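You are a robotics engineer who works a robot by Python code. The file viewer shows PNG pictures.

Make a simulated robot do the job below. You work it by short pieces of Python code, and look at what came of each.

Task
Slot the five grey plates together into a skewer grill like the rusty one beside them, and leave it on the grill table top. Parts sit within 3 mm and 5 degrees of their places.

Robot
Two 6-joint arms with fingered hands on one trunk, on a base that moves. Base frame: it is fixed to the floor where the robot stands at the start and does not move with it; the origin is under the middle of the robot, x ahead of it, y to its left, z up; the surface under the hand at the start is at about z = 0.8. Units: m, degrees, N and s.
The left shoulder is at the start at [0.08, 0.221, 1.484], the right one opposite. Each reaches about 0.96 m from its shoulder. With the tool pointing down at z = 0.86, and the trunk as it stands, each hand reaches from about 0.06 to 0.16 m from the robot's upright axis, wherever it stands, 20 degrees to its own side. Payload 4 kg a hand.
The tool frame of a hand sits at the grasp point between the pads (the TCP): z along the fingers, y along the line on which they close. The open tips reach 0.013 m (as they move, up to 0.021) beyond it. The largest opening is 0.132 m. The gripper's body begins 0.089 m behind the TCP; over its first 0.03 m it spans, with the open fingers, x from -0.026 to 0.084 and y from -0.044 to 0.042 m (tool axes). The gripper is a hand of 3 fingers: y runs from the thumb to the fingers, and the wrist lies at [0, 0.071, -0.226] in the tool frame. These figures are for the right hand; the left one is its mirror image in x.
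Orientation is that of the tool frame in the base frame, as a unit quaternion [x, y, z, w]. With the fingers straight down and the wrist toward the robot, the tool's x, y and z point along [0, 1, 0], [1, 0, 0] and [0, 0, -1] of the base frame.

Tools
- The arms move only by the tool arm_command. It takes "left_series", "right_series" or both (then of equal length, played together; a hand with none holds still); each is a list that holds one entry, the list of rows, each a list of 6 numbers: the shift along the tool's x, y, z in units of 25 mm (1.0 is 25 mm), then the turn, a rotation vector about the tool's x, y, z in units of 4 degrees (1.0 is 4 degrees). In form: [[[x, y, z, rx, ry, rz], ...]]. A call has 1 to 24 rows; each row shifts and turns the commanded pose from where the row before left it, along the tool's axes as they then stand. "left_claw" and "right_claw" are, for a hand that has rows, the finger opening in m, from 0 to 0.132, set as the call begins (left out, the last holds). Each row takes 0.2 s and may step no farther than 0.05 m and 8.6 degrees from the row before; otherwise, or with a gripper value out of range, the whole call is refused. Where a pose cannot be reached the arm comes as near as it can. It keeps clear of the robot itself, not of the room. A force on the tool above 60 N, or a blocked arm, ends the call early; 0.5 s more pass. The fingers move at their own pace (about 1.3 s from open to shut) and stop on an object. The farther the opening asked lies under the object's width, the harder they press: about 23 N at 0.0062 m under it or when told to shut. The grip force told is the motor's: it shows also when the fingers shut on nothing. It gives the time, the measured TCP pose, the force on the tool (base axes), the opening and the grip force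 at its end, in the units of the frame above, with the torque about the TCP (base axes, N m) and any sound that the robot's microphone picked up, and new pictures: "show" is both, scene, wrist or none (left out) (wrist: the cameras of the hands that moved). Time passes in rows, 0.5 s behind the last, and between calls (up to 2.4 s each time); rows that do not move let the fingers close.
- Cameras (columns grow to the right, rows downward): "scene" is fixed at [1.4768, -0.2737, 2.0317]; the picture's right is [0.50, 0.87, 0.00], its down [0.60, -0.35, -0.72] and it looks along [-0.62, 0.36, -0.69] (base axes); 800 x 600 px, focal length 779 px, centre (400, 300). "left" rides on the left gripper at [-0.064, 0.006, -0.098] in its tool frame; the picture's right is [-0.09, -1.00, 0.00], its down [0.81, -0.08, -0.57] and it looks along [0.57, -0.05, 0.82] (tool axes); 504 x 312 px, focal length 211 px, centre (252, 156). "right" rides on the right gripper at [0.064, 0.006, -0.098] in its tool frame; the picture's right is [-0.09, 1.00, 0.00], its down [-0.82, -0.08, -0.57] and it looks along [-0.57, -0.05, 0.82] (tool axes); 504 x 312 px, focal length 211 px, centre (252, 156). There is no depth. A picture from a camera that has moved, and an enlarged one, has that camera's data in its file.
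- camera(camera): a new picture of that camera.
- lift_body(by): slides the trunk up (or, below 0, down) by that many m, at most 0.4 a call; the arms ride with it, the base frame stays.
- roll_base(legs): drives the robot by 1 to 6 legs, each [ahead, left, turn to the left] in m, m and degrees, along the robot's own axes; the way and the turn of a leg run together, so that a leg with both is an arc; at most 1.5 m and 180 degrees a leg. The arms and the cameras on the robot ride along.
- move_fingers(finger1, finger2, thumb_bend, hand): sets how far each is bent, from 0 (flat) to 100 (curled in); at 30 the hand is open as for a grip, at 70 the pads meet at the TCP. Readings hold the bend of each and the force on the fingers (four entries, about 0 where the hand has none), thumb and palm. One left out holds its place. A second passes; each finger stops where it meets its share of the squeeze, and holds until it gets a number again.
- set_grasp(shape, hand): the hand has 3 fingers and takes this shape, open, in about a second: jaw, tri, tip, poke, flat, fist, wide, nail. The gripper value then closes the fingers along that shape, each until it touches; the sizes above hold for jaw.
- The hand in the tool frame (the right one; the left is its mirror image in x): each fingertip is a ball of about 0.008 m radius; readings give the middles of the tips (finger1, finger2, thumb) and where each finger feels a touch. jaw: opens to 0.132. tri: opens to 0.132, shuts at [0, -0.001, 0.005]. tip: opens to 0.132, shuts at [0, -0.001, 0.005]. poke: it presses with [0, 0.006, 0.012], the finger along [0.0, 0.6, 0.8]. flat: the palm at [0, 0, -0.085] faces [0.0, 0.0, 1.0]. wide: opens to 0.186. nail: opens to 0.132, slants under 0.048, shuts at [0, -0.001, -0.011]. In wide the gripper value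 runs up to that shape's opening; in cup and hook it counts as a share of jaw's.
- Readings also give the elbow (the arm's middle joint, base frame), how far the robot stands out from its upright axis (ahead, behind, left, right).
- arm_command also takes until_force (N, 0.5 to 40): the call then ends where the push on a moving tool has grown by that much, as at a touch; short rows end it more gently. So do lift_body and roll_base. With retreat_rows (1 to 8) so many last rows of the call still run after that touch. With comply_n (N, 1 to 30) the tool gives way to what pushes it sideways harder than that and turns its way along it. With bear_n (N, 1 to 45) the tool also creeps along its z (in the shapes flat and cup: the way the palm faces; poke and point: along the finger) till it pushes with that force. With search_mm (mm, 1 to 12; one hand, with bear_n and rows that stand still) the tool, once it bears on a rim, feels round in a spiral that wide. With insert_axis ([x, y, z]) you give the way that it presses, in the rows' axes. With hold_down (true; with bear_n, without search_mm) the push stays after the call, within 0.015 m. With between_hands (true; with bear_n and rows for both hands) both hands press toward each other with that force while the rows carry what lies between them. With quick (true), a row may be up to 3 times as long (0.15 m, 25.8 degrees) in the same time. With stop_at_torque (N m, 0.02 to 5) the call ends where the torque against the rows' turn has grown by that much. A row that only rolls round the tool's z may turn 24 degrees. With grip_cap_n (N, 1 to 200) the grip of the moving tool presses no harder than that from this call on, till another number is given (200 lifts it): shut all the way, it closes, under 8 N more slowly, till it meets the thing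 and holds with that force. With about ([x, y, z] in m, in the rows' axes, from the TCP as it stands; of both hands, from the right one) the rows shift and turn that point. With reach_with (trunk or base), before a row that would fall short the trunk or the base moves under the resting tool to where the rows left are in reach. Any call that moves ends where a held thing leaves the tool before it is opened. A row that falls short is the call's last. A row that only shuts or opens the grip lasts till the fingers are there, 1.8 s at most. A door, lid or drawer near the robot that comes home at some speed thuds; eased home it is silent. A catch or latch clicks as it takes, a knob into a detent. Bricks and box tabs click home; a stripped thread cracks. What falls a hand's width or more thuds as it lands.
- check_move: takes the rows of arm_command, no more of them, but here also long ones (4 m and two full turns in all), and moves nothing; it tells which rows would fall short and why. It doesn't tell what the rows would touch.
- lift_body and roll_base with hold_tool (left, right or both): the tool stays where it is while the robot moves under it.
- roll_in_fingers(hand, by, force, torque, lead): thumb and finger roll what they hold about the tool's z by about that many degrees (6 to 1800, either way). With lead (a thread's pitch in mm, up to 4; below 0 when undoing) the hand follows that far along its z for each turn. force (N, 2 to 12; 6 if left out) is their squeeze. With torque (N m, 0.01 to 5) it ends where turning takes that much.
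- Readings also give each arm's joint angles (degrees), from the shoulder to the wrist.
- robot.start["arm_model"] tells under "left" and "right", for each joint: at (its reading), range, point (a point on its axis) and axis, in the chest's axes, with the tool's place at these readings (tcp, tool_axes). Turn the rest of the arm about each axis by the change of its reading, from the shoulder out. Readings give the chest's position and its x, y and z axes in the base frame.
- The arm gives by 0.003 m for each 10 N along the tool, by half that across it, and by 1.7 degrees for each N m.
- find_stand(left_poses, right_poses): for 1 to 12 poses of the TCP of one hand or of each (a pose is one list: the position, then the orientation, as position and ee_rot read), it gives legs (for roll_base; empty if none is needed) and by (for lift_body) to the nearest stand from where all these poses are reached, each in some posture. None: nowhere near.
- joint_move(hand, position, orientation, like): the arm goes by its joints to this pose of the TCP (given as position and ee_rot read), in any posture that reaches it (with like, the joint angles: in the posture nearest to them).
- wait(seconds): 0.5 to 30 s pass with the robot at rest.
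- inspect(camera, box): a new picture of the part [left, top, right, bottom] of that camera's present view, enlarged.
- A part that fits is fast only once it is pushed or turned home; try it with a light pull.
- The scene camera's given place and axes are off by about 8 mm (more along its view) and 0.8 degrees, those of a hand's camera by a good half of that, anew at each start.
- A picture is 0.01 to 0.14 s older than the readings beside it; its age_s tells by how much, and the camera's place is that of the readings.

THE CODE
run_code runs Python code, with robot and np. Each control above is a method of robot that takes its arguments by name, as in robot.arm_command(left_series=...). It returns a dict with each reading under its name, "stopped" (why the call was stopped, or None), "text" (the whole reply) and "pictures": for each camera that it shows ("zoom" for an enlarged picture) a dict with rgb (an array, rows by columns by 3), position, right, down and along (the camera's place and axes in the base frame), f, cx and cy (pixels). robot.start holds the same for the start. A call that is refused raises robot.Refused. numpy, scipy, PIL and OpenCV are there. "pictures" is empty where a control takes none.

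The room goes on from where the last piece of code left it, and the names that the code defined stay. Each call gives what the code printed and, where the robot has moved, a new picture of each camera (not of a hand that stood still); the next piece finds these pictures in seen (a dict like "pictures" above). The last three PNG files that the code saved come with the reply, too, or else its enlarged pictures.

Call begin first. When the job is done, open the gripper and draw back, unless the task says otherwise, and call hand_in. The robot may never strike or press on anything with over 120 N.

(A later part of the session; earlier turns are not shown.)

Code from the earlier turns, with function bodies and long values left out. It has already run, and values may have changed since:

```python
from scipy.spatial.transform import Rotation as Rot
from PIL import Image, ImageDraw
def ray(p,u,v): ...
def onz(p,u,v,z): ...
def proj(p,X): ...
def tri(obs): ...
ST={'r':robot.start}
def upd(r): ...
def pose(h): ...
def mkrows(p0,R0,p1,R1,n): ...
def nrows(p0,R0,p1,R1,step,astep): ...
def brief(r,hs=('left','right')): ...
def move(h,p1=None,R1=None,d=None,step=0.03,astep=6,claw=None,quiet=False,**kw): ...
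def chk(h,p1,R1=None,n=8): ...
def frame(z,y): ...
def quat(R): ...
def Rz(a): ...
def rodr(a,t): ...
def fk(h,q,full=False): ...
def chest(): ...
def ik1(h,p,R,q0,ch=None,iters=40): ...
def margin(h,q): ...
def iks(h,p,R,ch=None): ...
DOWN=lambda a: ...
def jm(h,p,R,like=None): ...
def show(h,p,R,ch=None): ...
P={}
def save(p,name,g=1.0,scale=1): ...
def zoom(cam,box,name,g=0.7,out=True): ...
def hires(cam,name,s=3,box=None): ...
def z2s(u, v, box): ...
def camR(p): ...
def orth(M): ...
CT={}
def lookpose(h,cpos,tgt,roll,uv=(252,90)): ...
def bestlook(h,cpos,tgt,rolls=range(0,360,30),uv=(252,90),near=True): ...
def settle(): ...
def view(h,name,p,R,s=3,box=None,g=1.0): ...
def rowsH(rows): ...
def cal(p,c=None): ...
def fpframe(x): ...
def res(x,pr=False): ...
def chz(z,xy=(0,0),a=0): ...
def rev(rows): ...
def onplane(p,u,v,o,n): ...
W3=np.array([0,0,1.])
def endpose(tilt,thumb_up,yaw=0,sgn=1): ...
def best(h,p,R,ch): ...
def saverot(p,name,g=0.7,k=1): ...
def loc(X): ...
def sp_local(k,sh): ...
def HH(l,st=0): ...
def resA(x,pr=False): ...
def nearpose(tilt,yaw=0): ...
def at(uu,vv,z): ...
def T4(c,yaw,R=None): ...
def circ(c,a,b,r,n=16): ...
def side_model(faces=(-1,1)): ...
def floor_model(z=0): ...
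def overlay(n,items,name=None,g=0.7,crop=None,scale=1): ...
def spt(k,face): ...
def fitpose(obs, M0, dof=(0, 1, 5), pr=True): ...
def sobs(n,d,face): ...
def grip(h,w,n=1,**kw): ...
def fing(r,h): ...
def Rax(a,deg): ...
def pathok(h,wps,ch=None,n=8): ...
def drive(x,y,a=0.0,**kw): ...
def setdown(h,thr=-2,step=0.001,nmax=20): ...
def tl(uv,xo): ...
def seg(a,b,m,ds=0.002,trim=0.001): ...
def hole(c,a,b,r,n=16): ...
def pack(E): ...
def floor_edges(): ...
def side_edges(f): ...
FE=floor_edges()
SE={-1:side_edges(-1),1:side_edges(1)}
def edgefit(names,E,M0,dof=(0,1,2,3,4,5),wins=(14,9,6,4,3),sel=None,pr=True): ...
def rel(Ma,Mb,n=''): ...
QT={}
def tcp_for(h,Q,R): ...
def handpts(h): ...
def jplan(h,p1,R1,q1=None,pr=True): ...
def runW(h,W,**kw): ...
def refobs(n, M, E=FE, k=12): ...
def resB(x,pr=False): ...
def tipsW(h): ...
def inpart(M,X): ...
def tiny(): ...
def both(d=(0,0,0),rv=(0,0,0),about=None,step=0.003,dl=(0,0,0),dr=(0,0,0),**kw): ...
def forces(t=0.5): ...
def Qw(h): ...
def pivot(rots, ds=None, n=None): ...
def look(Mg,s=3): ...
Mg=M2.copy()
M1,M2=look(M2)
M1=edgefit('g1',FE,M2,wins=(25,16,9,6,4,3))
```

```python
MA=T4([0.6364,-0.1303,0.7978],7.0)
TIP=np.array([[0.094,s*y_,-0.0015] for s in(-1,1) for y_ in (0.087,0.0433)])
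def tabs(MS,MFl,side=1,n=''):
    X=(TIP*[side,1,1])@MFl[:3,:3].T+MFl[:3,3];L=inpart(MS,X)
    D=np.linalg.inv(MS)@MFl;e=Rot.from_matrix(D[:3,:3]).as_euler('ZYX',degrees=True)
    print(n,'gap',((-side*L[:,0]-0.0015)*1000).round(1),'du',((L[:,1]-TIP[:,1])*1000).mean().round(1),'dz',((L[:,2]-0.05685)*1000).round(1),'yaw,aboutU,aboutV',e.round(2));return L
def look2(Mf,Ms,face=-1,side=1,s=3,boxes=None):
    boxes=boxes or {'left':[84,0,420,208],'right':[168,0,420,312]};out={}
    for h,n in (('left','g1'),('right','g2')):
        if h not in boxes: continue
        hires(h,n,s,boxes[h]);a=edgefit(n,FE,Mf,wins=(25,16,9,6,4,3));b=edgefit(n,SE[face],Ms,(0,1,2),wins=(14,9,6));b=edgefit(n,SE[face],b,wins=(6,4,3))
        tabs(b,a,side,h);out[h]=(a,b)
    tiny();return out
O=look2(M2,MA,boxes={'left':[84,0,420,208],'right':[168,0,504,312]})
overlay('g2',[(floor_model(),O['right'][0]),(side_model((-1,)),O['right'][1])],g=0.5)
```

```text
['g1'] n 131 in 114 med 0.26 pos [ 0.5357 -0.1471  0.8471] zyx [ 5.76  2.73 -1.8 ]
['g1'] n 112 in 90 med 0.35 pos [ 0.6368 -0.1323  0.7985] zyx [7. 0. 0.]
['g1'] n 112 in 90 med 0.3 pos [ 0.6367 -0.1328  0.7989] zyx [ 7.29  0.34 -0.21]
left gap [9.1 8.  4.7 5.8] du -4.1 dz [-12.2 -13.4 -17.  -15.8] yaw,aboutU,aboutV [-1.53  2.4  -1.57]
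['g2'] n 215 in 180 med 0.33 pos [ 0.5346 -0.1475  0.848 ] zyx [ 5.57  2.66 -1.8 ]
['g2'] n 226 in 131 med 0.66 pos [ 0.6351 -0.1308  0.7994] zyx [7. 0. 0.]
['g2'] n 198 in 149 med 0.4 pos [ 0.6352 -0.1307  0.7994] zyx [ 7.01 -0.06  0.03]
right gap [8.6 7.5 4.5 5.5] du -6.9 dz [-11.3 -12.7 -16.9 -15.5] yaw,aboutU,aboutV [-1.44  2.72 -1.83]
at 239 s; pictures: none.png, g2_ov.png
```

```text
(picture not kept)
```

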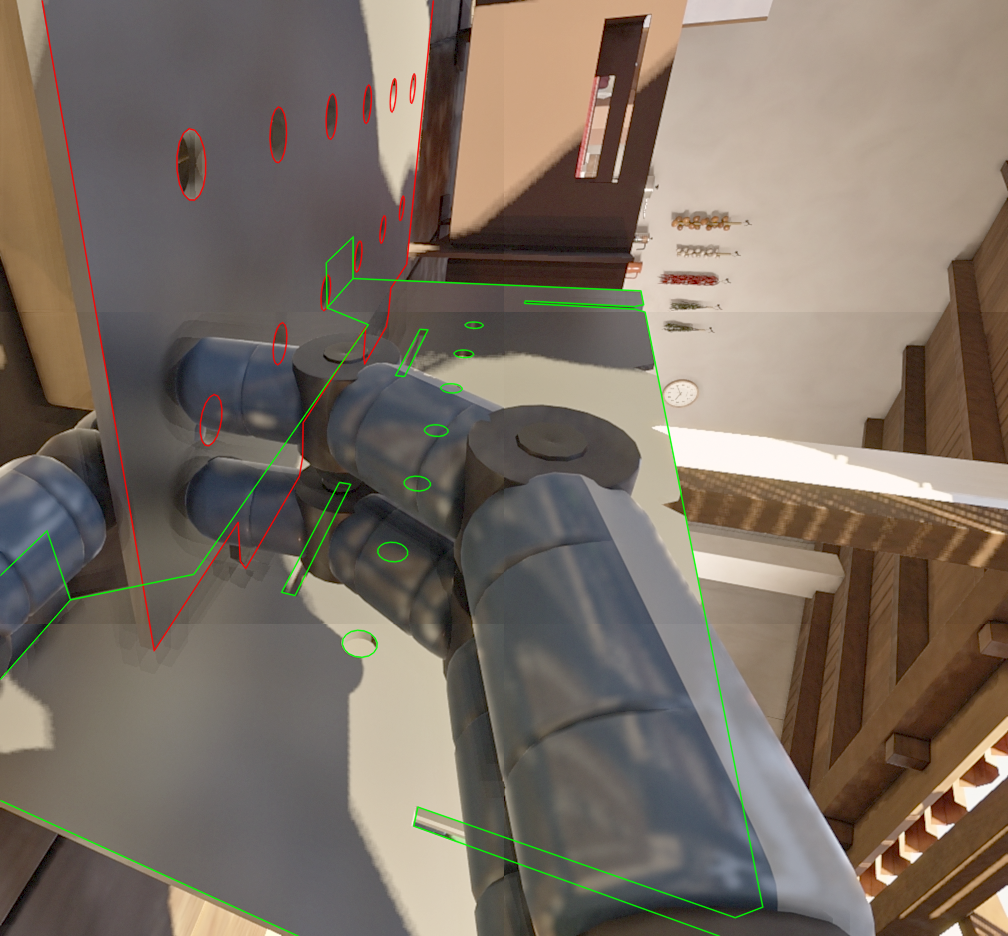

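```python
def pose6(D): return np.r_[D[:3,3],Rot.from_matrix(D[:3,:3]).as_rotvec()]
def mat6(x): D=np.eye(4);D[:3,3]=x[:3];D[:3,:3]=Rot.from_rotvec(x[3:]).as_matrix();return D
def fuse(O):
    xl=pose6(np.linalg.inv(O['left'][1])@O['left'][0]);xr=pose6(np.linalg.inv(O['right'][1])@O['right'][0])
    w=np.array([0.3,0.9,0.5,0.5,0.5,0.5]);return mat6(xl*w+xr*(1-w))
def align(O,gap,gain=1.0):
    D=fuse(O);MS=O['left'][1];cur=MS@D;tgt=MS@T4([-(0.0015+gap+0.094),0,0.05835],0)
    rv=np.degrees(Rot.from_matrix(tgt[:3,:3]@cur[:3,:3].T).as_rotvec());d=tgt[:3,3]-cur[:3,3];print('d',d*1000,'rv',rv)
    both(d*gain,rv*gain,cur[:3,3],step=0.002);return tgt
tg=align(O,0.006);forces(1)
O=look2(tg,O['left'][1],boxes={'left':[84,0,420,208],'right':[168,0,504,312]})
```

```text
d [ 0.2549  1.8914 10.1688] rv [ 1.9926 -2.3422  1.4437]
l Fvuz [-1.2  2.9 -4.6] T [-0.03, 0.02, 0.06] ff [4.6, 3.4, 13.1] bend [78.0, 79.0, 70.0] p [0.4587, -0.0425, 0.8699]
r Fvuz [ 1.6 -3.1 -5. ] T [0.0, 0.1, 0.0] ff [10.0, 8.2, 23.3] bend [76.0, 77.0, 68.0] p [0.5931, -0.2432, 0.8667]
['g1'] n 130 in 114 med 0.31 pos [ 0.5354 -0.1436  0.8576] zyx [7.16 0.21 0.04]
['g1'] n 108 in 79 med 0.47 pos [ 0.6358 -0.1319  0.7997] zyx [ 7.29  0.34 -0.21]
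['g1'] n 107 in 90 med 0.41 pos [ 0.6367 -0.1316  0.7995] zyx [ 7.63  0.2  -0.1 ]
left gap [7.4 7.1 6.  6.4] du 0.7 dz [-0.9 -0.7 -0.4 -0.5] yaw,aboutU,aboutV [-0.47  0.01  0.14]
['g2'] n 221 in 179 med 0.36 pos [ 0.5362 -0.1447  0.8578] zyx [ 7.05  0.13 -0.01]
['g2'] n 179 in 87 med 1.05 pos [ 0.6357 -0.1304  0.7997] zyx [ 7.29  0.34 -0.21]
['g2'] n 161 in 112 med 0.4 pos [ 0.636  -0.1305  0.7995] zyx [ 7.04 -0.09 -0.02]
right gap [5.1 5.2 5.2 5.2] du -1.9 dz [-0.3 -0.3 -0.3 -0.3] yaw,aboutU,aboutV [0.01 0.22 0.01]
at 242 s; pictures: scene, right, left, none.png
```

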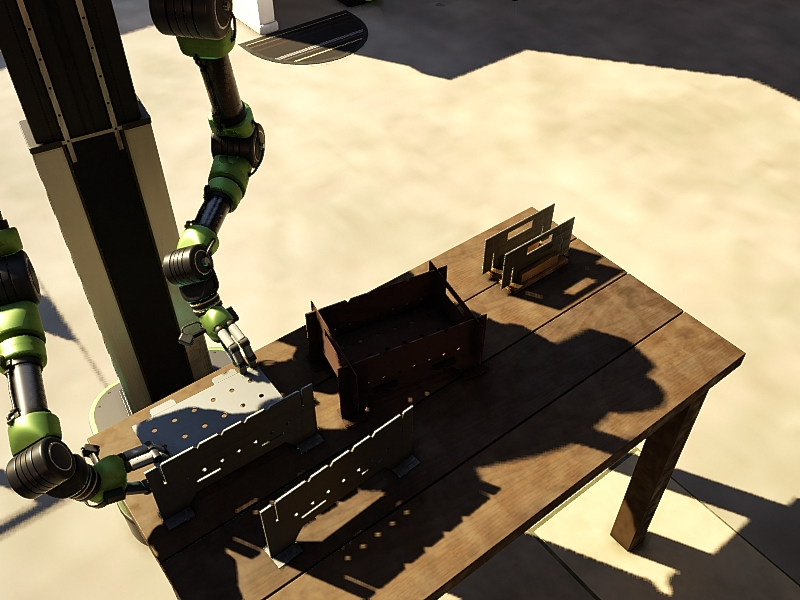

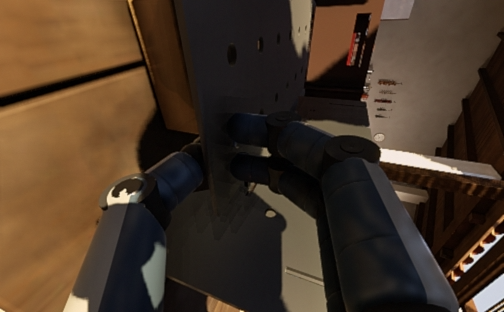

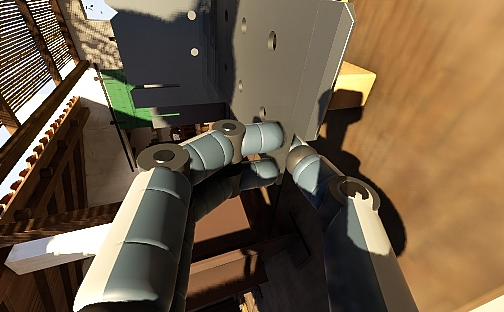

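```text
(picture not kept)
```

```python
yA=7.1;vA=Rz(yA)@[1,0,0];uA=Rz(yA)@[0,1,0]
both(vA*0.004+[0,0,0.0004],step=0.002);forces(0.5)
tg=O['left'][0].copy();tg[:3,3]+=vA*0.004
O=look2(tg,O['left'][1],boxes={'left':[84,0,420,208],'right':[168,0,504,312]})
def zpt(cam,X,w,name,g=0.6,out=True):
    p=robot.camera(camera=cam)['pictures'][cam];p['cam']=cam;c=proj(cal(p),X);W,H=(800,600) if cam=='scene' else (504,312);h=w*H/W
    x0=int(np.clip(c[0]-w/2,0,W-w));y0=int(np.clip(c[1]-h/2,0,H-h));q=zoom(cam,[x0,y0,x0+w,y0+h],name,g,out);q['cam']=cam;return q
def W_(M,X): return M[:3,:3]@np.array(X,float)+M[:3,3]
MA=O['left'][1]
a=zpt('left',W_(MA,[0,0.07,0.057]),84,'z1',out=False);b=zpt('right',W_(MA,[0,-0.075,0.057]),84,'z2',out=False)
def side_by_side(ps,name,g=0.6): Image.fromarray((255*(np.hstack([p['rgb'] for p in ps])/255.)**g).astype(np.uint8)).save(name+'.png')
side_by_side([a,b],'zz',0.5)
```

```text
l Fvuz [-1.5  3.2 -4.6] T [0.0, 0.02, -0.02] ff [5.2, 2.9, 13.2] bend [78.0, 79.0, 70.0] p [0.4626, -0.0425, 0.8704]
r Fvuz [ 1.7 -3.9 -4.9] T [0.05, 0.08, 0.0] ff [9.7, 8.3, 23.2] bend [76.0, 77.0, 68.0] p [0.5936, -0.2444, 0.8686]
['g1'] n 129 in 110 med 0.27 pos [ 0.5391 -0.144   0.8594] zyx [ 6.85  0.08 -0.17]
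['g1'] n 109 in 74 med 0.49 pos [ 0.637  -0.1315  0.8003] zyx [ 7.63  0.2  -0.1 ]
['g1'] n 109 in 84 med 0.37 pos [ 0.6346 -0.1318  0.8002] zyx [ 6.69  0.2  -0.08]
left gap [0.7 0.9 1.2 1.1] du -0.9 dz [0.8 0.8 0.6 0.6] yaw,aboutU,aboutV [ 0.15 -0.12 -0.08]
['g2'] n 227 in 186 med 0.33 pos [ 0.5379 -0.1443  0.8588] zyx [ 6.75  0.08 -0.06]
['g2'] n 180 in 100 med 0.82 pos [ 0.6355 -0.1297  0.7999] zyx [ 7.63  0.2  -0.1 ]
['g2'] n 155 in 114 med 0.48 pos [ 0.6352 -0.1296  0.7999] zyx [ 7.63  0.34 -0.01]
right gap [4.6 3.9 1.9 2.6] du -3.1 dz [0.4 0.4 0.3 0.3] yaw,aboutU,aboutV [-0.88 -0.26 -0.05]
at 243 s; pictures: scene, left, none.png, zz.png
```

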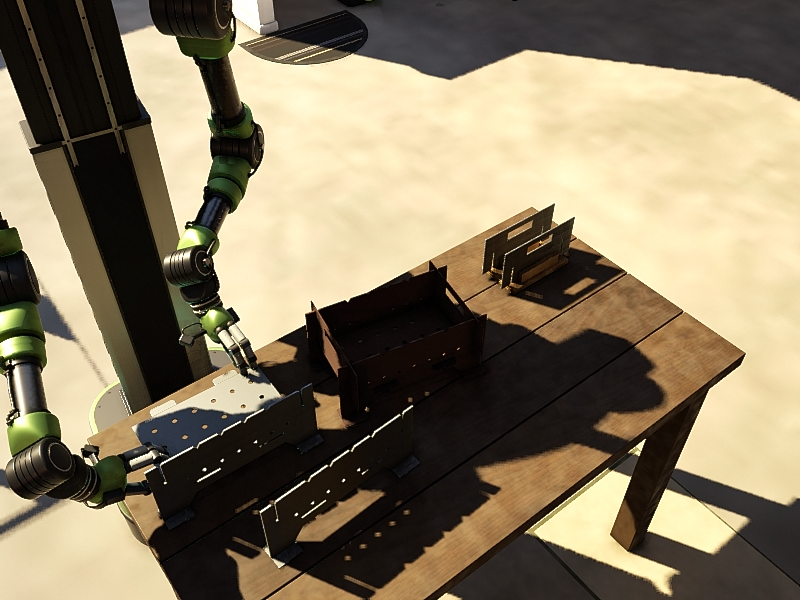

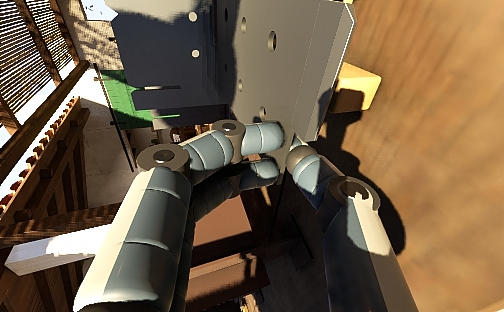

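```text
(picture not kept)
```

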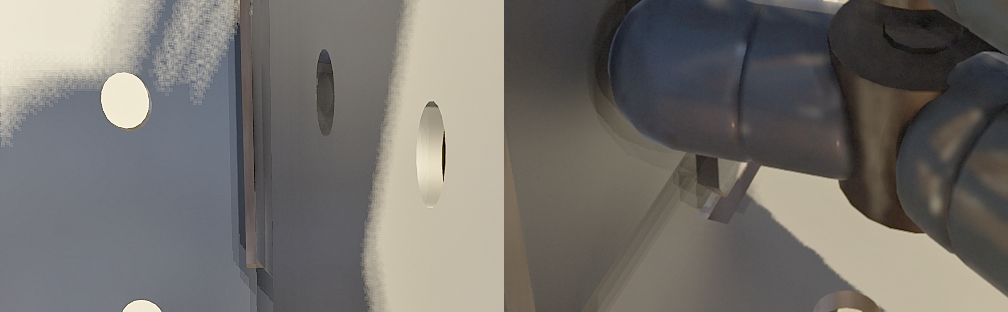

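```python
def sceneA(name):
    q=zoom('scene',[135,385,335,535],name,0.55,False);q['cam']='scene';return q
sceneA('sA0');MAs=edgefit('sA0',SE[1],T4([0.636,-0.131,0.7978],7.1),(0,1,5))
both(uA*0.0008+[0,0,-0.0004],dr=vA*0.0012)
for k in range(4):
    both(vA*0.002,step=0.001);r=forces(0.5)
    Fv=(np.array(r['left_mean force'])+r['right_mean force'])@vA
    if Fv<-3: break
sceneA('sA1');Mx=edgefit('sA1',SE[1],MAs,(0,1,5));rel(MAs,Mx);save(P['sA1'],'sA1',0.55)
```

```text
['sA0'] n 299 in 140 med 1.1 pos [ 0.6356 -0.1326  0.7978] zyx [6.85 0.   0.  ]
l Fvuz [-1.3  2.6 -4.5] T [-0.01, 0.02, 0.02] ff [5.0, 3.3, 13.0] bend [78.0, 79.0, 70.0] p [0.4618, -0.0413, 0.8675]
r Fvuz [ 1.3 -3.3 -5. ] T [0.0, 0.1, 0.0] ff [9.6, 8.2, 23.0] bend [76.0, 77.0, 68.0] p [0.5985, -0.2412, 0.8672]
l Fvuz [-1.3  2.7 -4.7] T [0.0, -0.05, 0.03] ff [4.3, 3.6, 12.9] bend [78.0, 79.0, 70.0] p [0.466, -0.0398, 0.8693]
r Fvuz [ 1.  -2.9 -5.2] T [0.02, 0.08, -0.01] ff [9.6, 8.6, 23.2] bend [76.0, 77.0, 68.0] p [0.5995, -0.2412, 0.8678]
l Fvuz [-0.4  1.8 -4.8] T [-0.03, 0.01, 0.05] ff [4.6, 3.6, 12.9] bend [78.0, 79.0, 70.0] p [0.467, -0.0418, 0.8683]
r Fvuz [ 1.1 -2.3 -5. ] T [0.02, 0.08, 0.01] ff [9.4, 8.8, 23.1] bend [76.0, 77.0, 68.0] p [0.6033, -0.2401, 0.8673]
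l Fvuz [-0.5  0.8 -4.7] T [-0.03, -0.04, 0.05] ff [4.3, 3.7, 12.8] bend [78.0, 79.0, 70.0] p [0.4687, -0.0415, 0.8691]
r Fvuz [ 0.3 -2.2 -5. ] T [0.04, 0.12, -0.01] ff [9.9, 8.3, 23.4] bend [76.0, 77.0, 68.0] p [0.6044, -0.2411, 0.8663]
['sA1'] n 289 in 133 med 1.08 pos [ 0.6356 -0.1327  0.7978] zyx [6.95 0.   0.  ]
 rel mm [-0.04 -0.09  0.  ] zyx [0.1 0.  0. ]
at 249 s; pictures: scene, right, left, sA1.png
```

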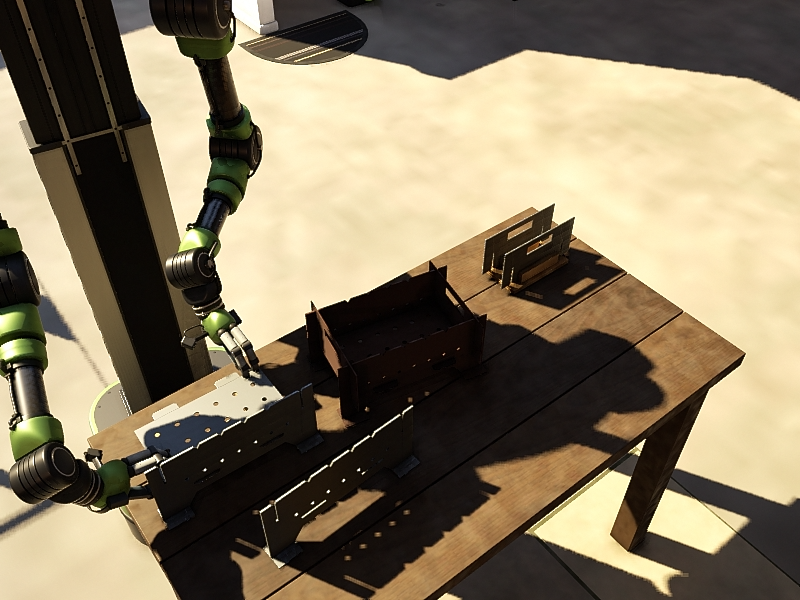

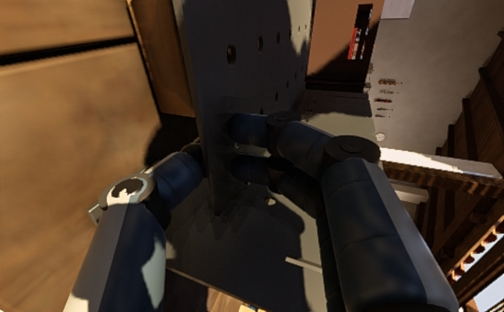

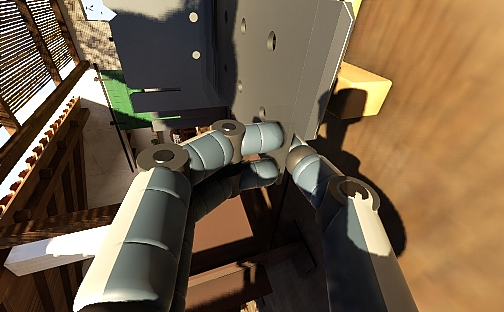

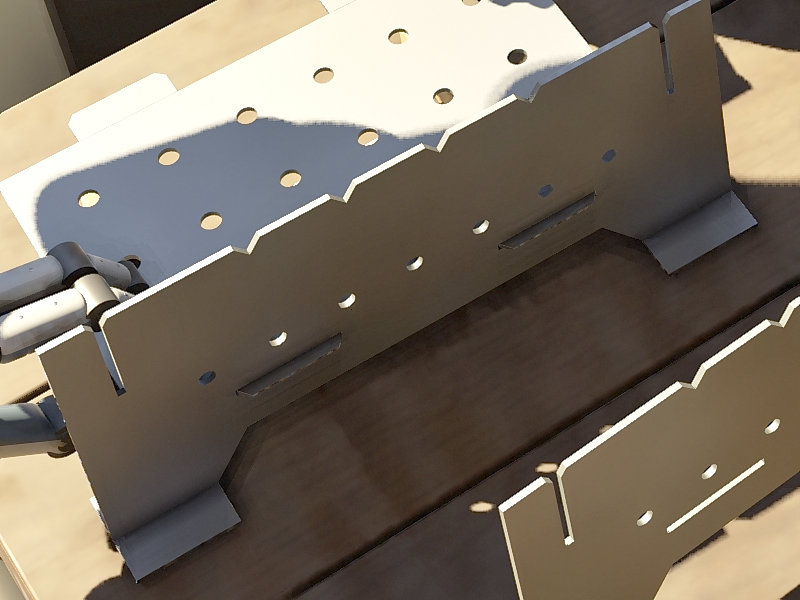

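```python
for k in range(8):
    both(vA*(0.002 if k<4 else 0.001),step=0.001);r=forces(0.5)
    Fv=(np.array(r['left_mean force'])+r['right_mean force'])@vA;print(k,round(Fv,1))
    if Fv<-2.5: break
sceneA('sA1');Mx=edgefit('sA1',SE[1],MAs,(0,1,5));rel(MAs,Mx)
tg=O['left'][0].copy();tg[:3,3]+=vA*0.018
O=look2(tg,O['left'][1],boxes={'left':[84,0,420,208],'right':[168,0,504,312]});save(P['sA1'],'sA1',0.55)
```

```text
l Fvuz [-0.8  1.5 -5.2] T [0.01, -0.03, 0.02] ff [4.1, 3.9, 13.2] bend [78.0, 79.0, 70.0] p [0.472, -0.0412, 0.8688]
r Fvuz [-0.  -2.4 -3.2] T [-0.03, 0.07, -0.02] ff [9.3, 10.9, 23.5] bend [76.0, 77.0, 68.0] p [0.6069, -0.2412, 0.8656]
0 -0.9
l Fvuz [-0.8  1.3 -4.7] T [-0.05, -0.04, -0.03] ff [4.5, 3.7, 13.2] bend [78.0, 79.0, 70.0] p [0.4734, -0.0404, 0.8691]
r Fvuz [-0.5 -3.  -4.3] T [-0.01, 0.11, 0.03] ff [9.3, 9.8, 23.6] bend [76.0, 78.0, 68.0] p [0.6091, -0.2407, 0.8666]
1 -1.3
l Fvuz [-0.8  2.6 -5.4] T [-0.02, 0.03, 0.01] ff [4.2, 3.5, 13.2] bend [78.0, 79.0, 70.0] p [0.4757, -0.04, 0.8704]
r Fvuz [ 0.2 -3.1 -4.2] T [0.05, 0.1, -0.01] ff [11.0, 8.6, 24.0] bend [76.0, 78.0, 68.0] p [0.61, -0.2398, 0.8667]
2 -0.6
l Fvuz [-1.   1.2 -5.3] T [-0.02, 0.01, 0.02] ff [4.4, 3.2, 13.4] bend [78.0, 79.0, 70.0] p [0.477, -0.0377, 0.8699]
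r Fvuz [-0.2 -1.7 -2.4] T [0.01, 0.11, -0.05] ff [10.1, 11.2, 23.0] bend [76.0, 78.0, 68.0] p [0.6105, -0.2396, 0.8664]
3 -1.2
l Fvuz [-0.5  1.2 -5.6] T [-0.02, -0.03, 0.01] ff [4.2, 3.2, 13.5] bend [78.0, 79.0, 70.0] p [0.4776, -0.0386, 0.8702]
r Fvuz [-0.3 -1.4 -0.8] T [0.02, 0.11, -0.01] ff [11.0, 11.4, 23.1] bend [76.0, 78.0, 68.0] p [0.6115, -0.2408, 0.8663]
4 -0.8
l Fvuz [-0.8  0.8 -4.9] T [-0.03, -0.03, 0.01] ff [4.2, 3.4, 13.2] bend [78.0, 79.0, 70.0] p [0.4794, -0.0385, 0.8706]
r Fvuz [-0.5 -1.9 -3.3] T [0.04, 0.1, 0.04] ff [10.7, 9.7, 23.9] bend [76.0, 78.0, 68.0] p [0.6129, -0.2396, 0.8666]
5 -1.3
l Fvuz [-2.9  1.2 -5.4] T [-0.07, -0.01, 0.01] ff [4.6, 3.4, 13.7] bend [78.0, 79.0, 70.0] p [0.4797, -0.0385, 0.8699]
r Fvuz [-0.9 -1.9 -2.7] T [0.03, 0.08, -0.03] ff [10.2, 11.1, 23.4] bend [76.0, 78.0, 68.0] p [0.6131, -0.2396, 0.8664]
6 -3.8
['sA1'] n 296 in 139 med 1.08 pos [ 0.6354 -0.1324  0.7978] zyx [6.99 0.   0.  ]
 rel mm [-0.19  0.22  0.  ] zyx [0.14 0.   0.  ]
['g1'] n 128 in 103 med 0.31 pos [ 0.5575 -0.1386  0.8574] zyx [ 7.13 -0.25  0.44]
['g1'] n 96 in 70 med 0.5 pos [ 0.6357 -0.1302  0.7992] zyx [ 6.69  0.2  -0.08]
['g1'] n 94 in 75 med 0.33 pos [ 0.6392 -0.1298  0.7992] zyx [ 8.   -0.04 -0.05]
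left gap [-12.1 -12.7 -14.7 -14.1] du 1.2 dz [-0.5 -0.1  1.   0.7] yaw,aboutU,aboutV [-0.88 -0.22  0.49]
['g2'] n 208 in 173 med 0.32 pos [ 0.5575 -0.1398  0.8587] zyx [ 7.   -0.33  0.42]
['g2'] n 209 in 79 med 1.37 pos [ 0.6351 -0.1301  0.8006] zyx [ 6.69  0.2  -0.08]
['g2'] n 181 in 132 med 0.38 pos [ 0.6362 -0.1291  0.8001] zyx [ 6.99 -0.26  0.09]
right gap [-16.4 -16.4 -16.4 -16.4] du -0.9 dz [0.2 0.4 1.2 0.9] yaw,aboutU,aboutV [ 0.01 -0.07  0.33]
at 257 s; pictures: scene, right, left, none.png, sA1.png
```

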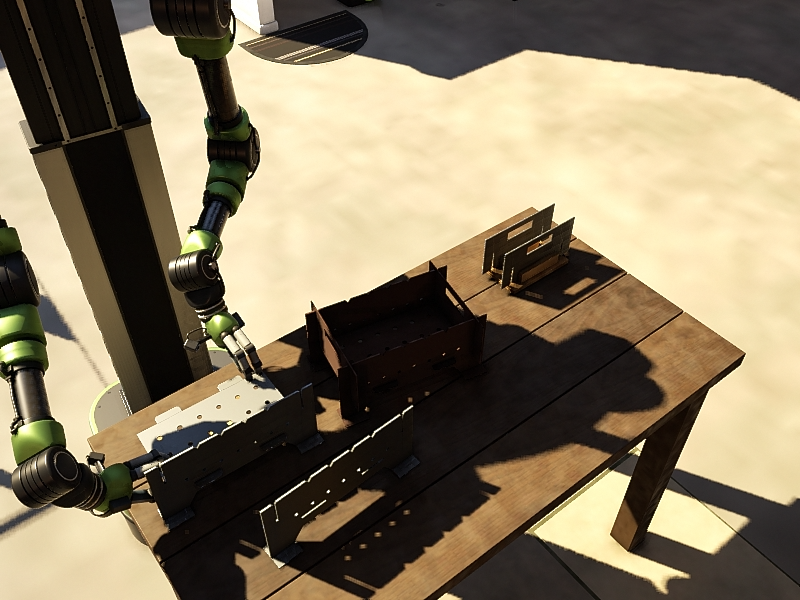

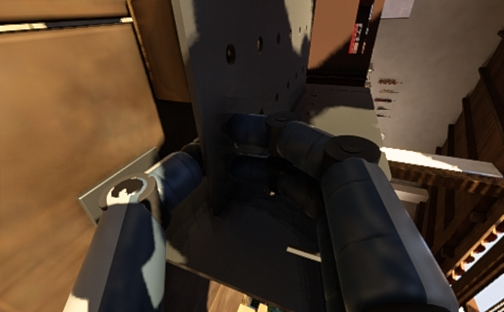

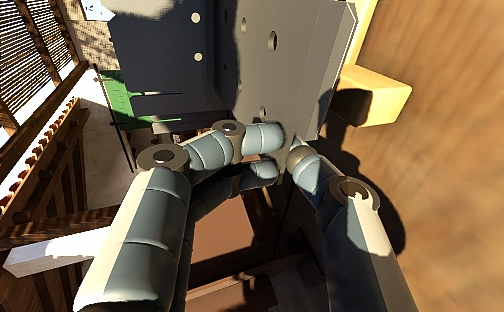

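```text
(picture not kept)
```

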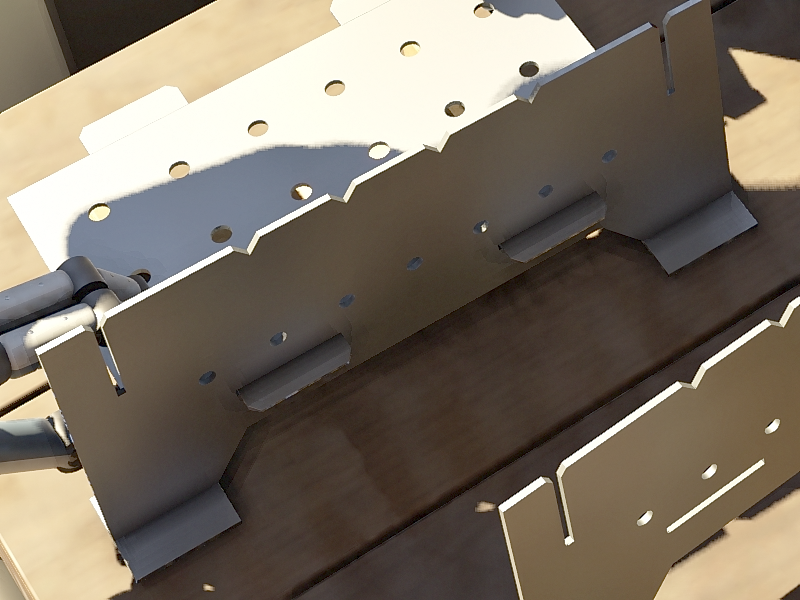

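```python
both(-vA*0.0004)
r=upd(robot.move_fingers(finger1=72,finger2=72,thumb_bend=64,hand='right'));forces(0.5)
r=upd(robot.move_fingers(finger1=50,finger2=50,thumb_bend=60,hand='right'));forces(1)
MA=T4([0.6362,-0.1297,0.7995],7.0)
O=look2(O['right'][0],MA,boxes={'right':[168,0,504,312]})
print((inpart(O['right'][0],tipsW('right'))*1000).round(1))
```

```text
l Fvuz [-2.7  0.9 -4.6] T [-0.07, -0.03, 0.02] ff [4.8, 3.9, 13.7] bend [78.0, 79.0, 70.0] p [0.4799, -0.0385, 0.8702]
r Fvuz [ 0.2  0.1 -2.8] T [0.01, -0.01, 0.0] ff [0.1, 0.0, 3.2] bend [72.0, 72.0, 63.0] p [0.6157, -0.2385, 0.8667]
l Fvuz [ 0.   0.6 -5.1] T [0.02, -0.08, 0.01] ff [4.5, 3.5, 13.5] bend [78.0, 79.0, 70.0] p [0.4789, -0.0392, 0.8689]
r Fvuz [-0.   0.3 -0.2] T [-0.04, -0.01, -0.01] ff [0.1, 0.0, 0.1] bend [50.0, 50.0, 60.0] p [0.6159, -0.2388, 0.8674]
['g2'] n 225 in 189 med 0.32 pos [ 0.5579 -0.14    0.8585] zyx [ 7.   -0.42  0.35]
['g2'] n 244 in 151 med 0.63 pos [ 0.6365 -0.129   0.8002] zyx [7. 0. 0.]
['g2'] n 230 in 159 med 0.51 pos [ 0.6365 -0.129   0.8003] zyx [ 7.07  0.04 -0.04]
right gap [-16.  -16.1 -16.2 -16.2] du -1.4 dz [-0.1  0.2  1.1  0.8] yaw,aboutU,aboutV [-0.07 -0.46  0.39]
[[  31.1  -86.8   43.6]
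 [  55.4  -85.1   45.6]
 [  46.5 -111.5  -16.5]]
at 262 s; pictures: scene, right, none.png
```

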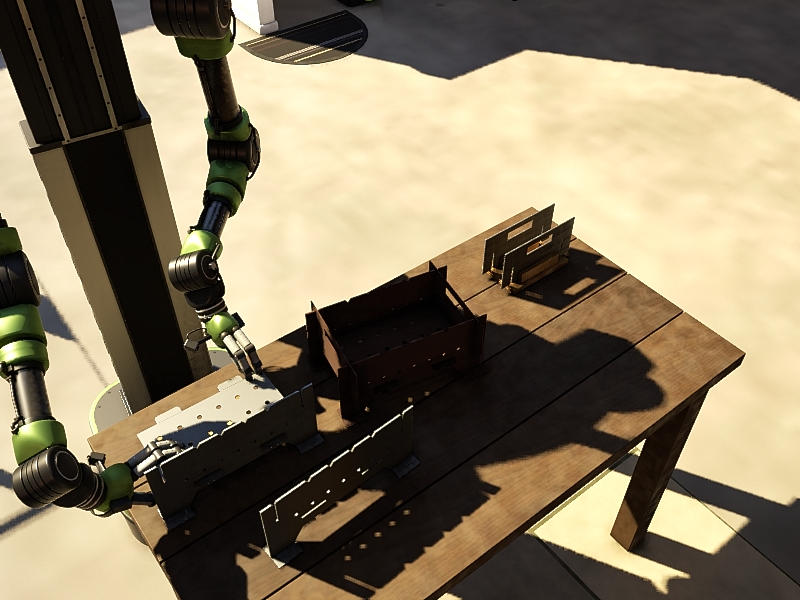

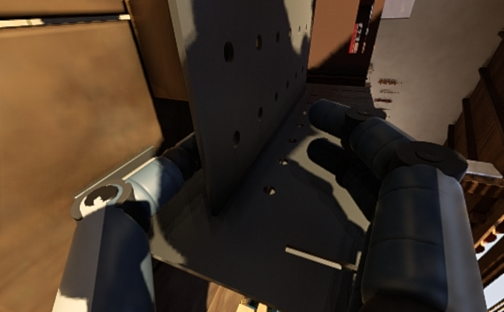

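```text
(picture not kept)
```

```python
MFl=O['right'][0].copy();MFf=T4(MFl[:3,3],7.0)
def endR(tilt,yaw):
    uu=Rz(yaw)@uA;return frame(uu*np.cos(np.radians(tilt))-W3*np.sin(np.radians(tilt)),W3)
Tt=np.array(ST['r']['right_fingertips'])[2]
for tilt in (22,18):
  for yaw in (15,25):
    R=endR(tilt,yaw);p=W_(MFf,[-0.038,-0.112,-0.018])-R@Tt
    pathok('right',[(p,R)])
    pts=np.array([CT['right'][0],[0.085,0,-0.09],[0.028,0,-0.09],[0.022,0.045,0.005]])@R.T+p;print(tilt,yaw,(inpart(MFf,pts)*1000).round().tolist())
```

```text
right margins [21] q [   5.   23.    0.   57.   25.  -93. -119.]
22 15 [[-77.0, -208.0, 51.0], [-100.0, -208.0, 41.0], [-45.0, -193.0, 41.0], [-66.0, -91.0, 48.0]]
right margins [21] q [   4.   29.    0.   47.   22.  -93. -128.]
22 25 [[-60.0, -213.0, 51.0], [-82.0, -218.0, 41.0], [-30.0, -193.0, 41.0], [-69.0, -96.0, 48.0]]
right margins [22] q [   7.   25.    0.   51.   28.  -93. -121.]
18 15 [[-76.0, -212.0, 46.0], [-99.0, -212.0, 36.0], [-44.0, -197.0, 36.0], [-65.0, -95.0, 49.0]]
right margins [23] q [   5.   33.    0.   39.   25.  -92. -130.]
18 25 [[-58.0, -217.0, 46.0], [-80.0, -221.0, 36.0], [-29.0, -197.0, 36.0], [-67.0, -100.0, 49.0]]
at 262 s; pictures: none, as the robot has not moved
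```

```python
R=endR(18,20)
move('right',d=[0,0,-0.003],quiet=True)
p0,R0_=pose('right');Tw0=p0+R0_@Tt;Tw1=W_(MFf,[-0.036,-0.112,-0.019]);rv=Rot.from_matrix(R0_.T@R).as_rotvec();W=[]
for t in np.linspace(0,1,11)[1:]:
    Rt=R0_@Rot.from_rotvec(rv*t).as_matrix();W.append((Tw0+(Tw1-Tw0)*t-Rt@Tt,Rt))
runW('right',W,until_force=3);forces(0.5)
hires('right','g2',3,[84,0,504,312]);M2=edgefit('g2',FE,MFl);print((inpart(M2,tipsW('right'))*1000).round(1));overlay('g2',[(floor_model(),M2)],g=0.6)
```

```text
right p [ 0.5336 -0.2488  0.8656] y [-0.137  0.278  0.951] z [-0.431  0.848 -0.309] F [0.4, 0.6, 0.9] T [0.04, 0.0, -0.02] w 0.0523 gf 0.1 J [5.6, 28.0, 0.0, 46.9, 26.6, -93.0, -125.1]
   right joints allow a turn about the tool's z of: [30.0, -50.0]
l Fvuz [-0.4  0.4 -4.7] T [-0.03, -0.03, 0.03] ff [4.5, 3.5, 13.5] bend [78.0, 79.0, 70.0] p [0.4788, -0.0393, 0.8689]
r Fvuz [-0.1 -0.3  0.1] T [-0.01, 0.02, 0.0] ff [0.1, 0.0, 0.0] bend [50.0, 50.0, 60.0] p [0.5335, -0.2486, 0.8656]
['g2'] n 400 in 329 med 0.36 pos [ 0.5558 -0.142   0.8577] zyx [ 7.11 -0.34  0.39]
[[ -52.   -91.2   44.9]
 [ -29.2  -82.5   45.7]
 [ -34.3 -107.8  -17.3]]
at 267 s; pictures: scene, right, g2_ov.png
```

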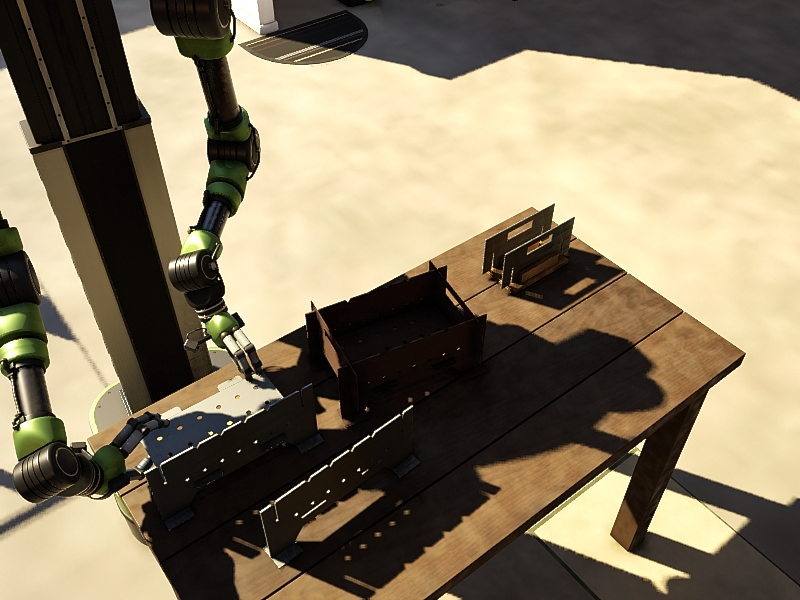

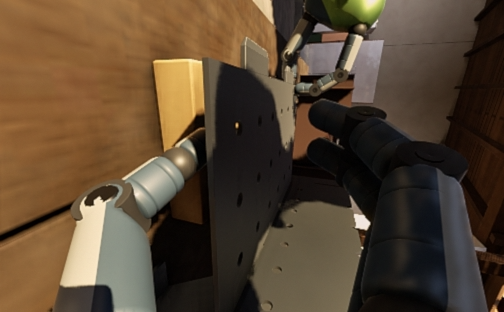

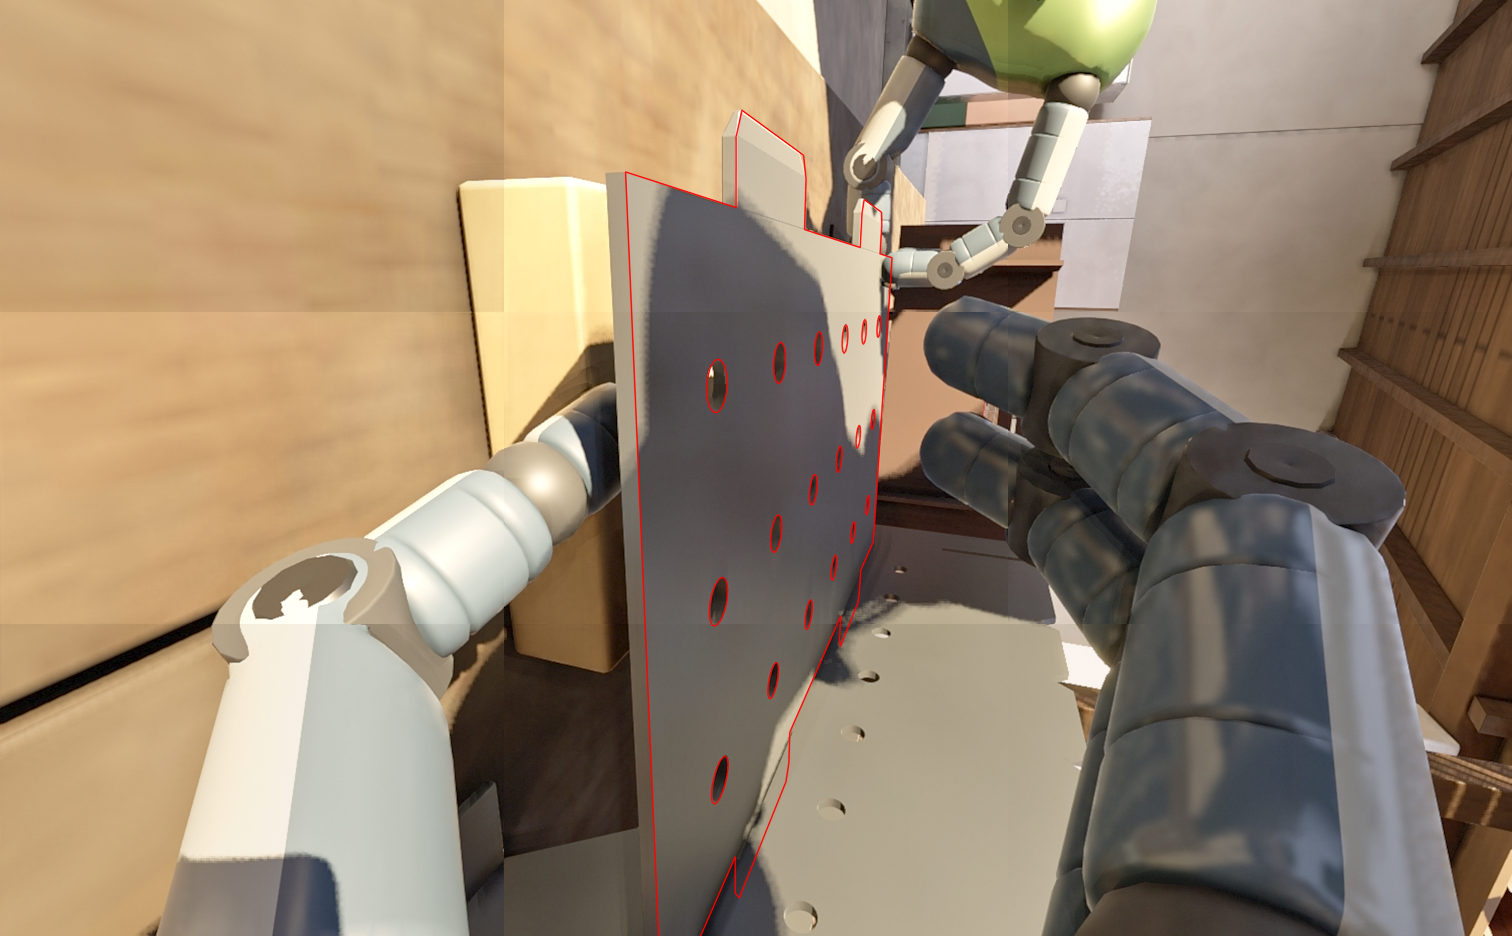

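```python
move('right',d=-uA*0.003-vA*0.002+[0,0,0.005],quiet=True)
for k in range(8):
    r=forces(0.5)
    if r['right_mean force'][2]<-2.5: break
    move('right',d=[0,0,0.001],quiet=True)
r=upd(robot.move_fingers(finger1=72,finger2=72,hand='left'));forces(0.5)
r=upd(robot.move_fingers(finger1=50,finger2=50,hand='left'));forces(0.5)
move('left',d=[0,0,-0.003],step=0.001,quiet=True);forces(0.5)
move('left',d=[0,0,-0.005],step=0.002,quiet=True);forces(0.5)
hires('right','g2',3,[84,0,504,312]);M2=edgefit('g2',FE,M2);print((inpart(M2,tipsW('right'))*1000).round(1));tiny()
```

```text
l Fvuz [-0.4  0.7 -5.6] T [-0.02, -0.02, 0.03] ff [4.5, 3.5, 13.5] bend [78.0, 79.0, 70.0] p [0.4788, -0.0393, 0.8689]
r Fvuz [-0.2  0.1  0.5] T [-0.04, 0.02, 0.02] ff [0.1, 0.0, 0.0] bend [50.0, 50.0, 60.0] p [0.5313, -0.2536, 0.8688]
l Fvuz [-0.6  0.4 -5.4] T [-0.03, -0.03, 0.02] ff [4.4, 3.5, 13.5] bend [78.0, 79.0, 70.0] p [0.4788, -0.0393, 0.8689]
r Fvuz [-0.4  0.  -0. ] T [0.03, -0.04, 0.02] ff [0.0, 0.0, 0.0] bend [50.0, 50.0, 60.0] p [0.5314, -0.2537, 0.8704]
l Fvuz [-0.3  0.5 -5. ] T [-0.05, -0.06, 0.03] ff [4.6, 3.5, 13.5] bend [78.0, 79.0, 70.0] p [0.4788, -0.0393, 0.8689]
r Fvuz [-0.   0.2  0.1] T [-0.01, -0.01, -0.01] ff [0.0, 0.0, 0.0] bend [50.0, 50.0, 60.0] p [0.5314, -0.2536, 0.8704]
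l Fvuz [-0.1  0.3 -5.1] T [-0.04, -0.03, 0.01] ff [4.6, 3.5, 13.5] bend [78.0, 79.0, 70.0] p [0.4788, -0.0394, 0.8689]
r Fvuz [-0.3 -0.2  0.1] T [0.03, -0.03, 0.03] ff [0.0, 0.0, 0.0] bend [50.0, 50.0, 61.0] p [0.5318, -0.2531, 0.8705]
l Fvuz [-0.4  0.5 -4.1] T [-0.09, -0.05, 0.04] ff [5.5, 3.3, 13.3] bend [78.0, 79.0, 70.0] p [0.4789, -0.0393, 0.8691]
r Fvuz [ 0.6 -0.2 -1.3] T [-0.02, 0.0, -0.03] ff [0.1, 0.0, 1.3] bend [50.0, 50.0, 61.0] p [0.532, -0.2547, 0.8722]
l Fvuz [-0.6  1.  -3.2] T [-0.03, -0.05, 0.02] ff [5.9, 3.7, 12.9] bend [78.0, 79.0, 70.0] p [0.4789, -0.0394, 0.8694]
r Fvuz [ 0.5 -0.9 -2.6] T [0.03, -0.02, -0.02] ff [0.0, 0.0, 3.0] bend [50.0, 50.0, 62.0] p [0.5316, -0.2549, 0.8734]
l Fvuz [-0.2 -0.  -3.3] T [0.02, 0.0, -0.01] ff [0.0, 0.1, 3.1] bend [73.0, 73.0, 70.0] p [0.4789, -0.0396, 0.8694]
r Fvuz [ 0.1 -0.7 -1.5] T [-0.03, 0.02, 0.0] ff [0.0, 0.0, 2.8] bend [50.0, 50.0, 58.0] p [0.5316, -0.2563, 0.8741]
l Fvuz [-0.   0.4 -3. ] T [0.01, -0.01, -0.04] ff [0.1, 0.0, 2.9] bend [50.0, 50.0, 70.0] p [0.4789, -0.0396, 0.8693]
r Fvuz [ 0.5 -1.3 -3. ] T [-0.03, 0.0, 0.06] ff [0.0, 0.1, 3.0] bend [50.0, 50.0, 58.0] p [0.5315, -0.2561, 0.8742]
l Fvuz [-0.6  0.3 -1.9] T [0.0, 0.02, -0.02] ff [0.1, 0.0, 1.8] bend [50.0, 50.0, 70.0] p [0.4797, -0.0396, 0.8664]
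r Fvuz [ 0.  -1.  -4.4] T [-0.03, -0.03, -0.01] ff [0.0, 0.1, 4.4] bend [50.0, 50.0, 58.0] p [0.5312, -0.2561, 0.8739]
l Fvuz [-0.6  0.3 -1.4] T [-0.01, 0.03, 0.03] ff [0.1, 0.0, 1.2] bend [50.0, 50.0, 70.0] p [0.4788, -0.0389, 0.8622]
r Fvuz [-0.3 -0.8 -5. ] T [0.02, 0.0, 0.0] ff [0.0, 0.0, 5.2] bend [50.0, 50.0, 57.0] p [0.5313, -0.256, 0.8738]
['g2'] n 404 in 337 med 0.36 pos [ 0.5559 -0.1404  0.8571] zyx [ 6.7  -2.37 -0.23]
[[ -52.8 -100.7   54.6]
 [ -30.   -91.9   54.7]
 [ -36.9 -116.5  -10.7]]
at 281 s; pictures: scene, right, left, none.png
```

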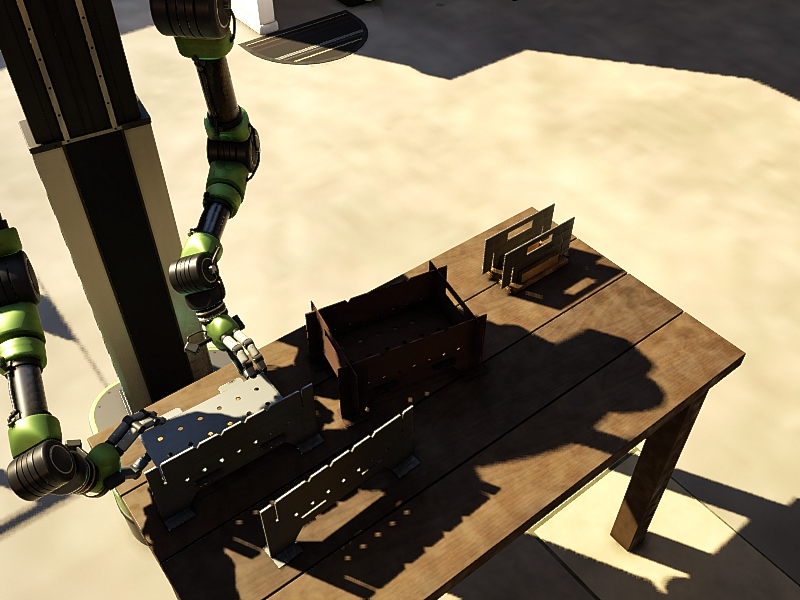

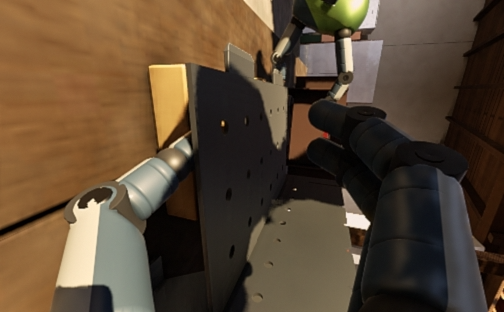

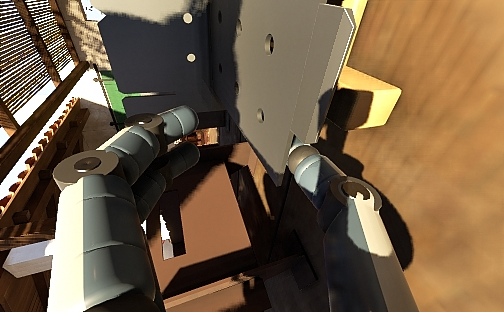

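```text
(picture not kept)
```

```python
def lookF(M,h='right'):
    hires('right','g2',3,[168,0,336,312]);tiny();return edgefit('g2',FE,M,wins=(20,12,7,4,3))
for k in range(2):
    move('right',d=[0,0,0.003],step=0.001,quiet=True);forces(1);M2=lookF(M2)
```

```text
l Fvuz [-0.1  0.1 -0.4] T [0.0, 0.01, -0.01] ff [0.0, 0.0, 0.3] bend [50.0, 50.0, 70.0] p [0.4788, -0.039, 0.8623]
r Fvuz [-0.6 -0.9 -6.2] T [0.0, 0.01, -0.01] ff [0.0, 0.0, 6.3] bend [50.0, 50.0, 57.0] p [0.5326, -0.2554, 0.876]
['g2'] n 404 in 329 med 0.35 pos [ 0.5551 -0.1411  0.8559] zyx [ 6.77 -1.53 -0.35]
l Fvuz [-0.  -0.2  0.2] T [0.0, -0.02, -0.01] ff [0.0, 0.0, 0.1] bend [50.0, 50.0, 70.0] p [0.4789, -0.039, 0.8624]
r Fvuz [-0.9 -1.5 -6.7] T [0.03, 0.02, -0.05] ff [0.0, 0.0, 6.6] bend [50.0, 50.0, 57.0] p [0.5313, -0.2553, 0.8783]
['g2'] n 407 in 335 med 0.34 pos [ 0.5557 -0.1418  0.8583] zyx [ 6.83 -0.48 -0.36]
at 285 s; pictures: scene, right, none.png
```

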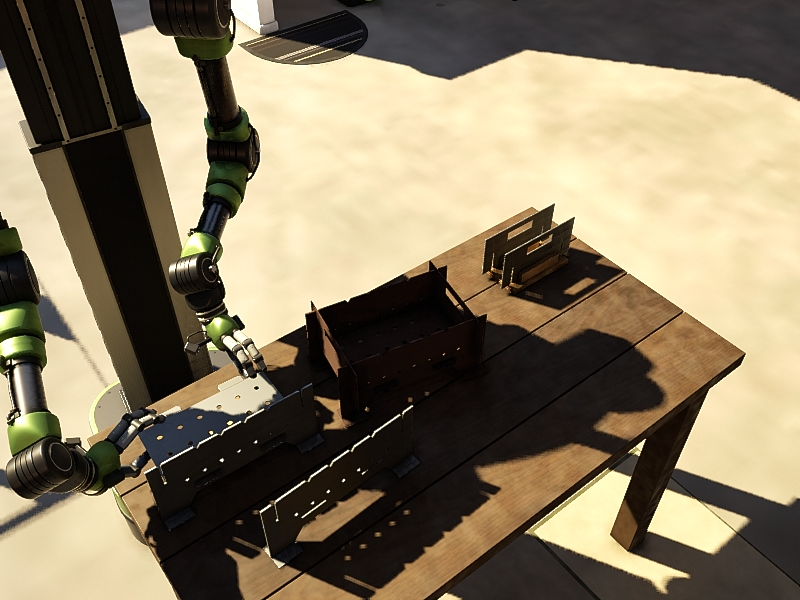

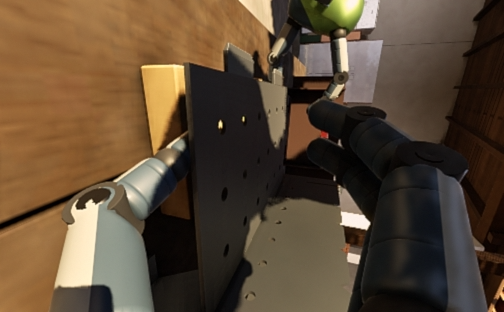

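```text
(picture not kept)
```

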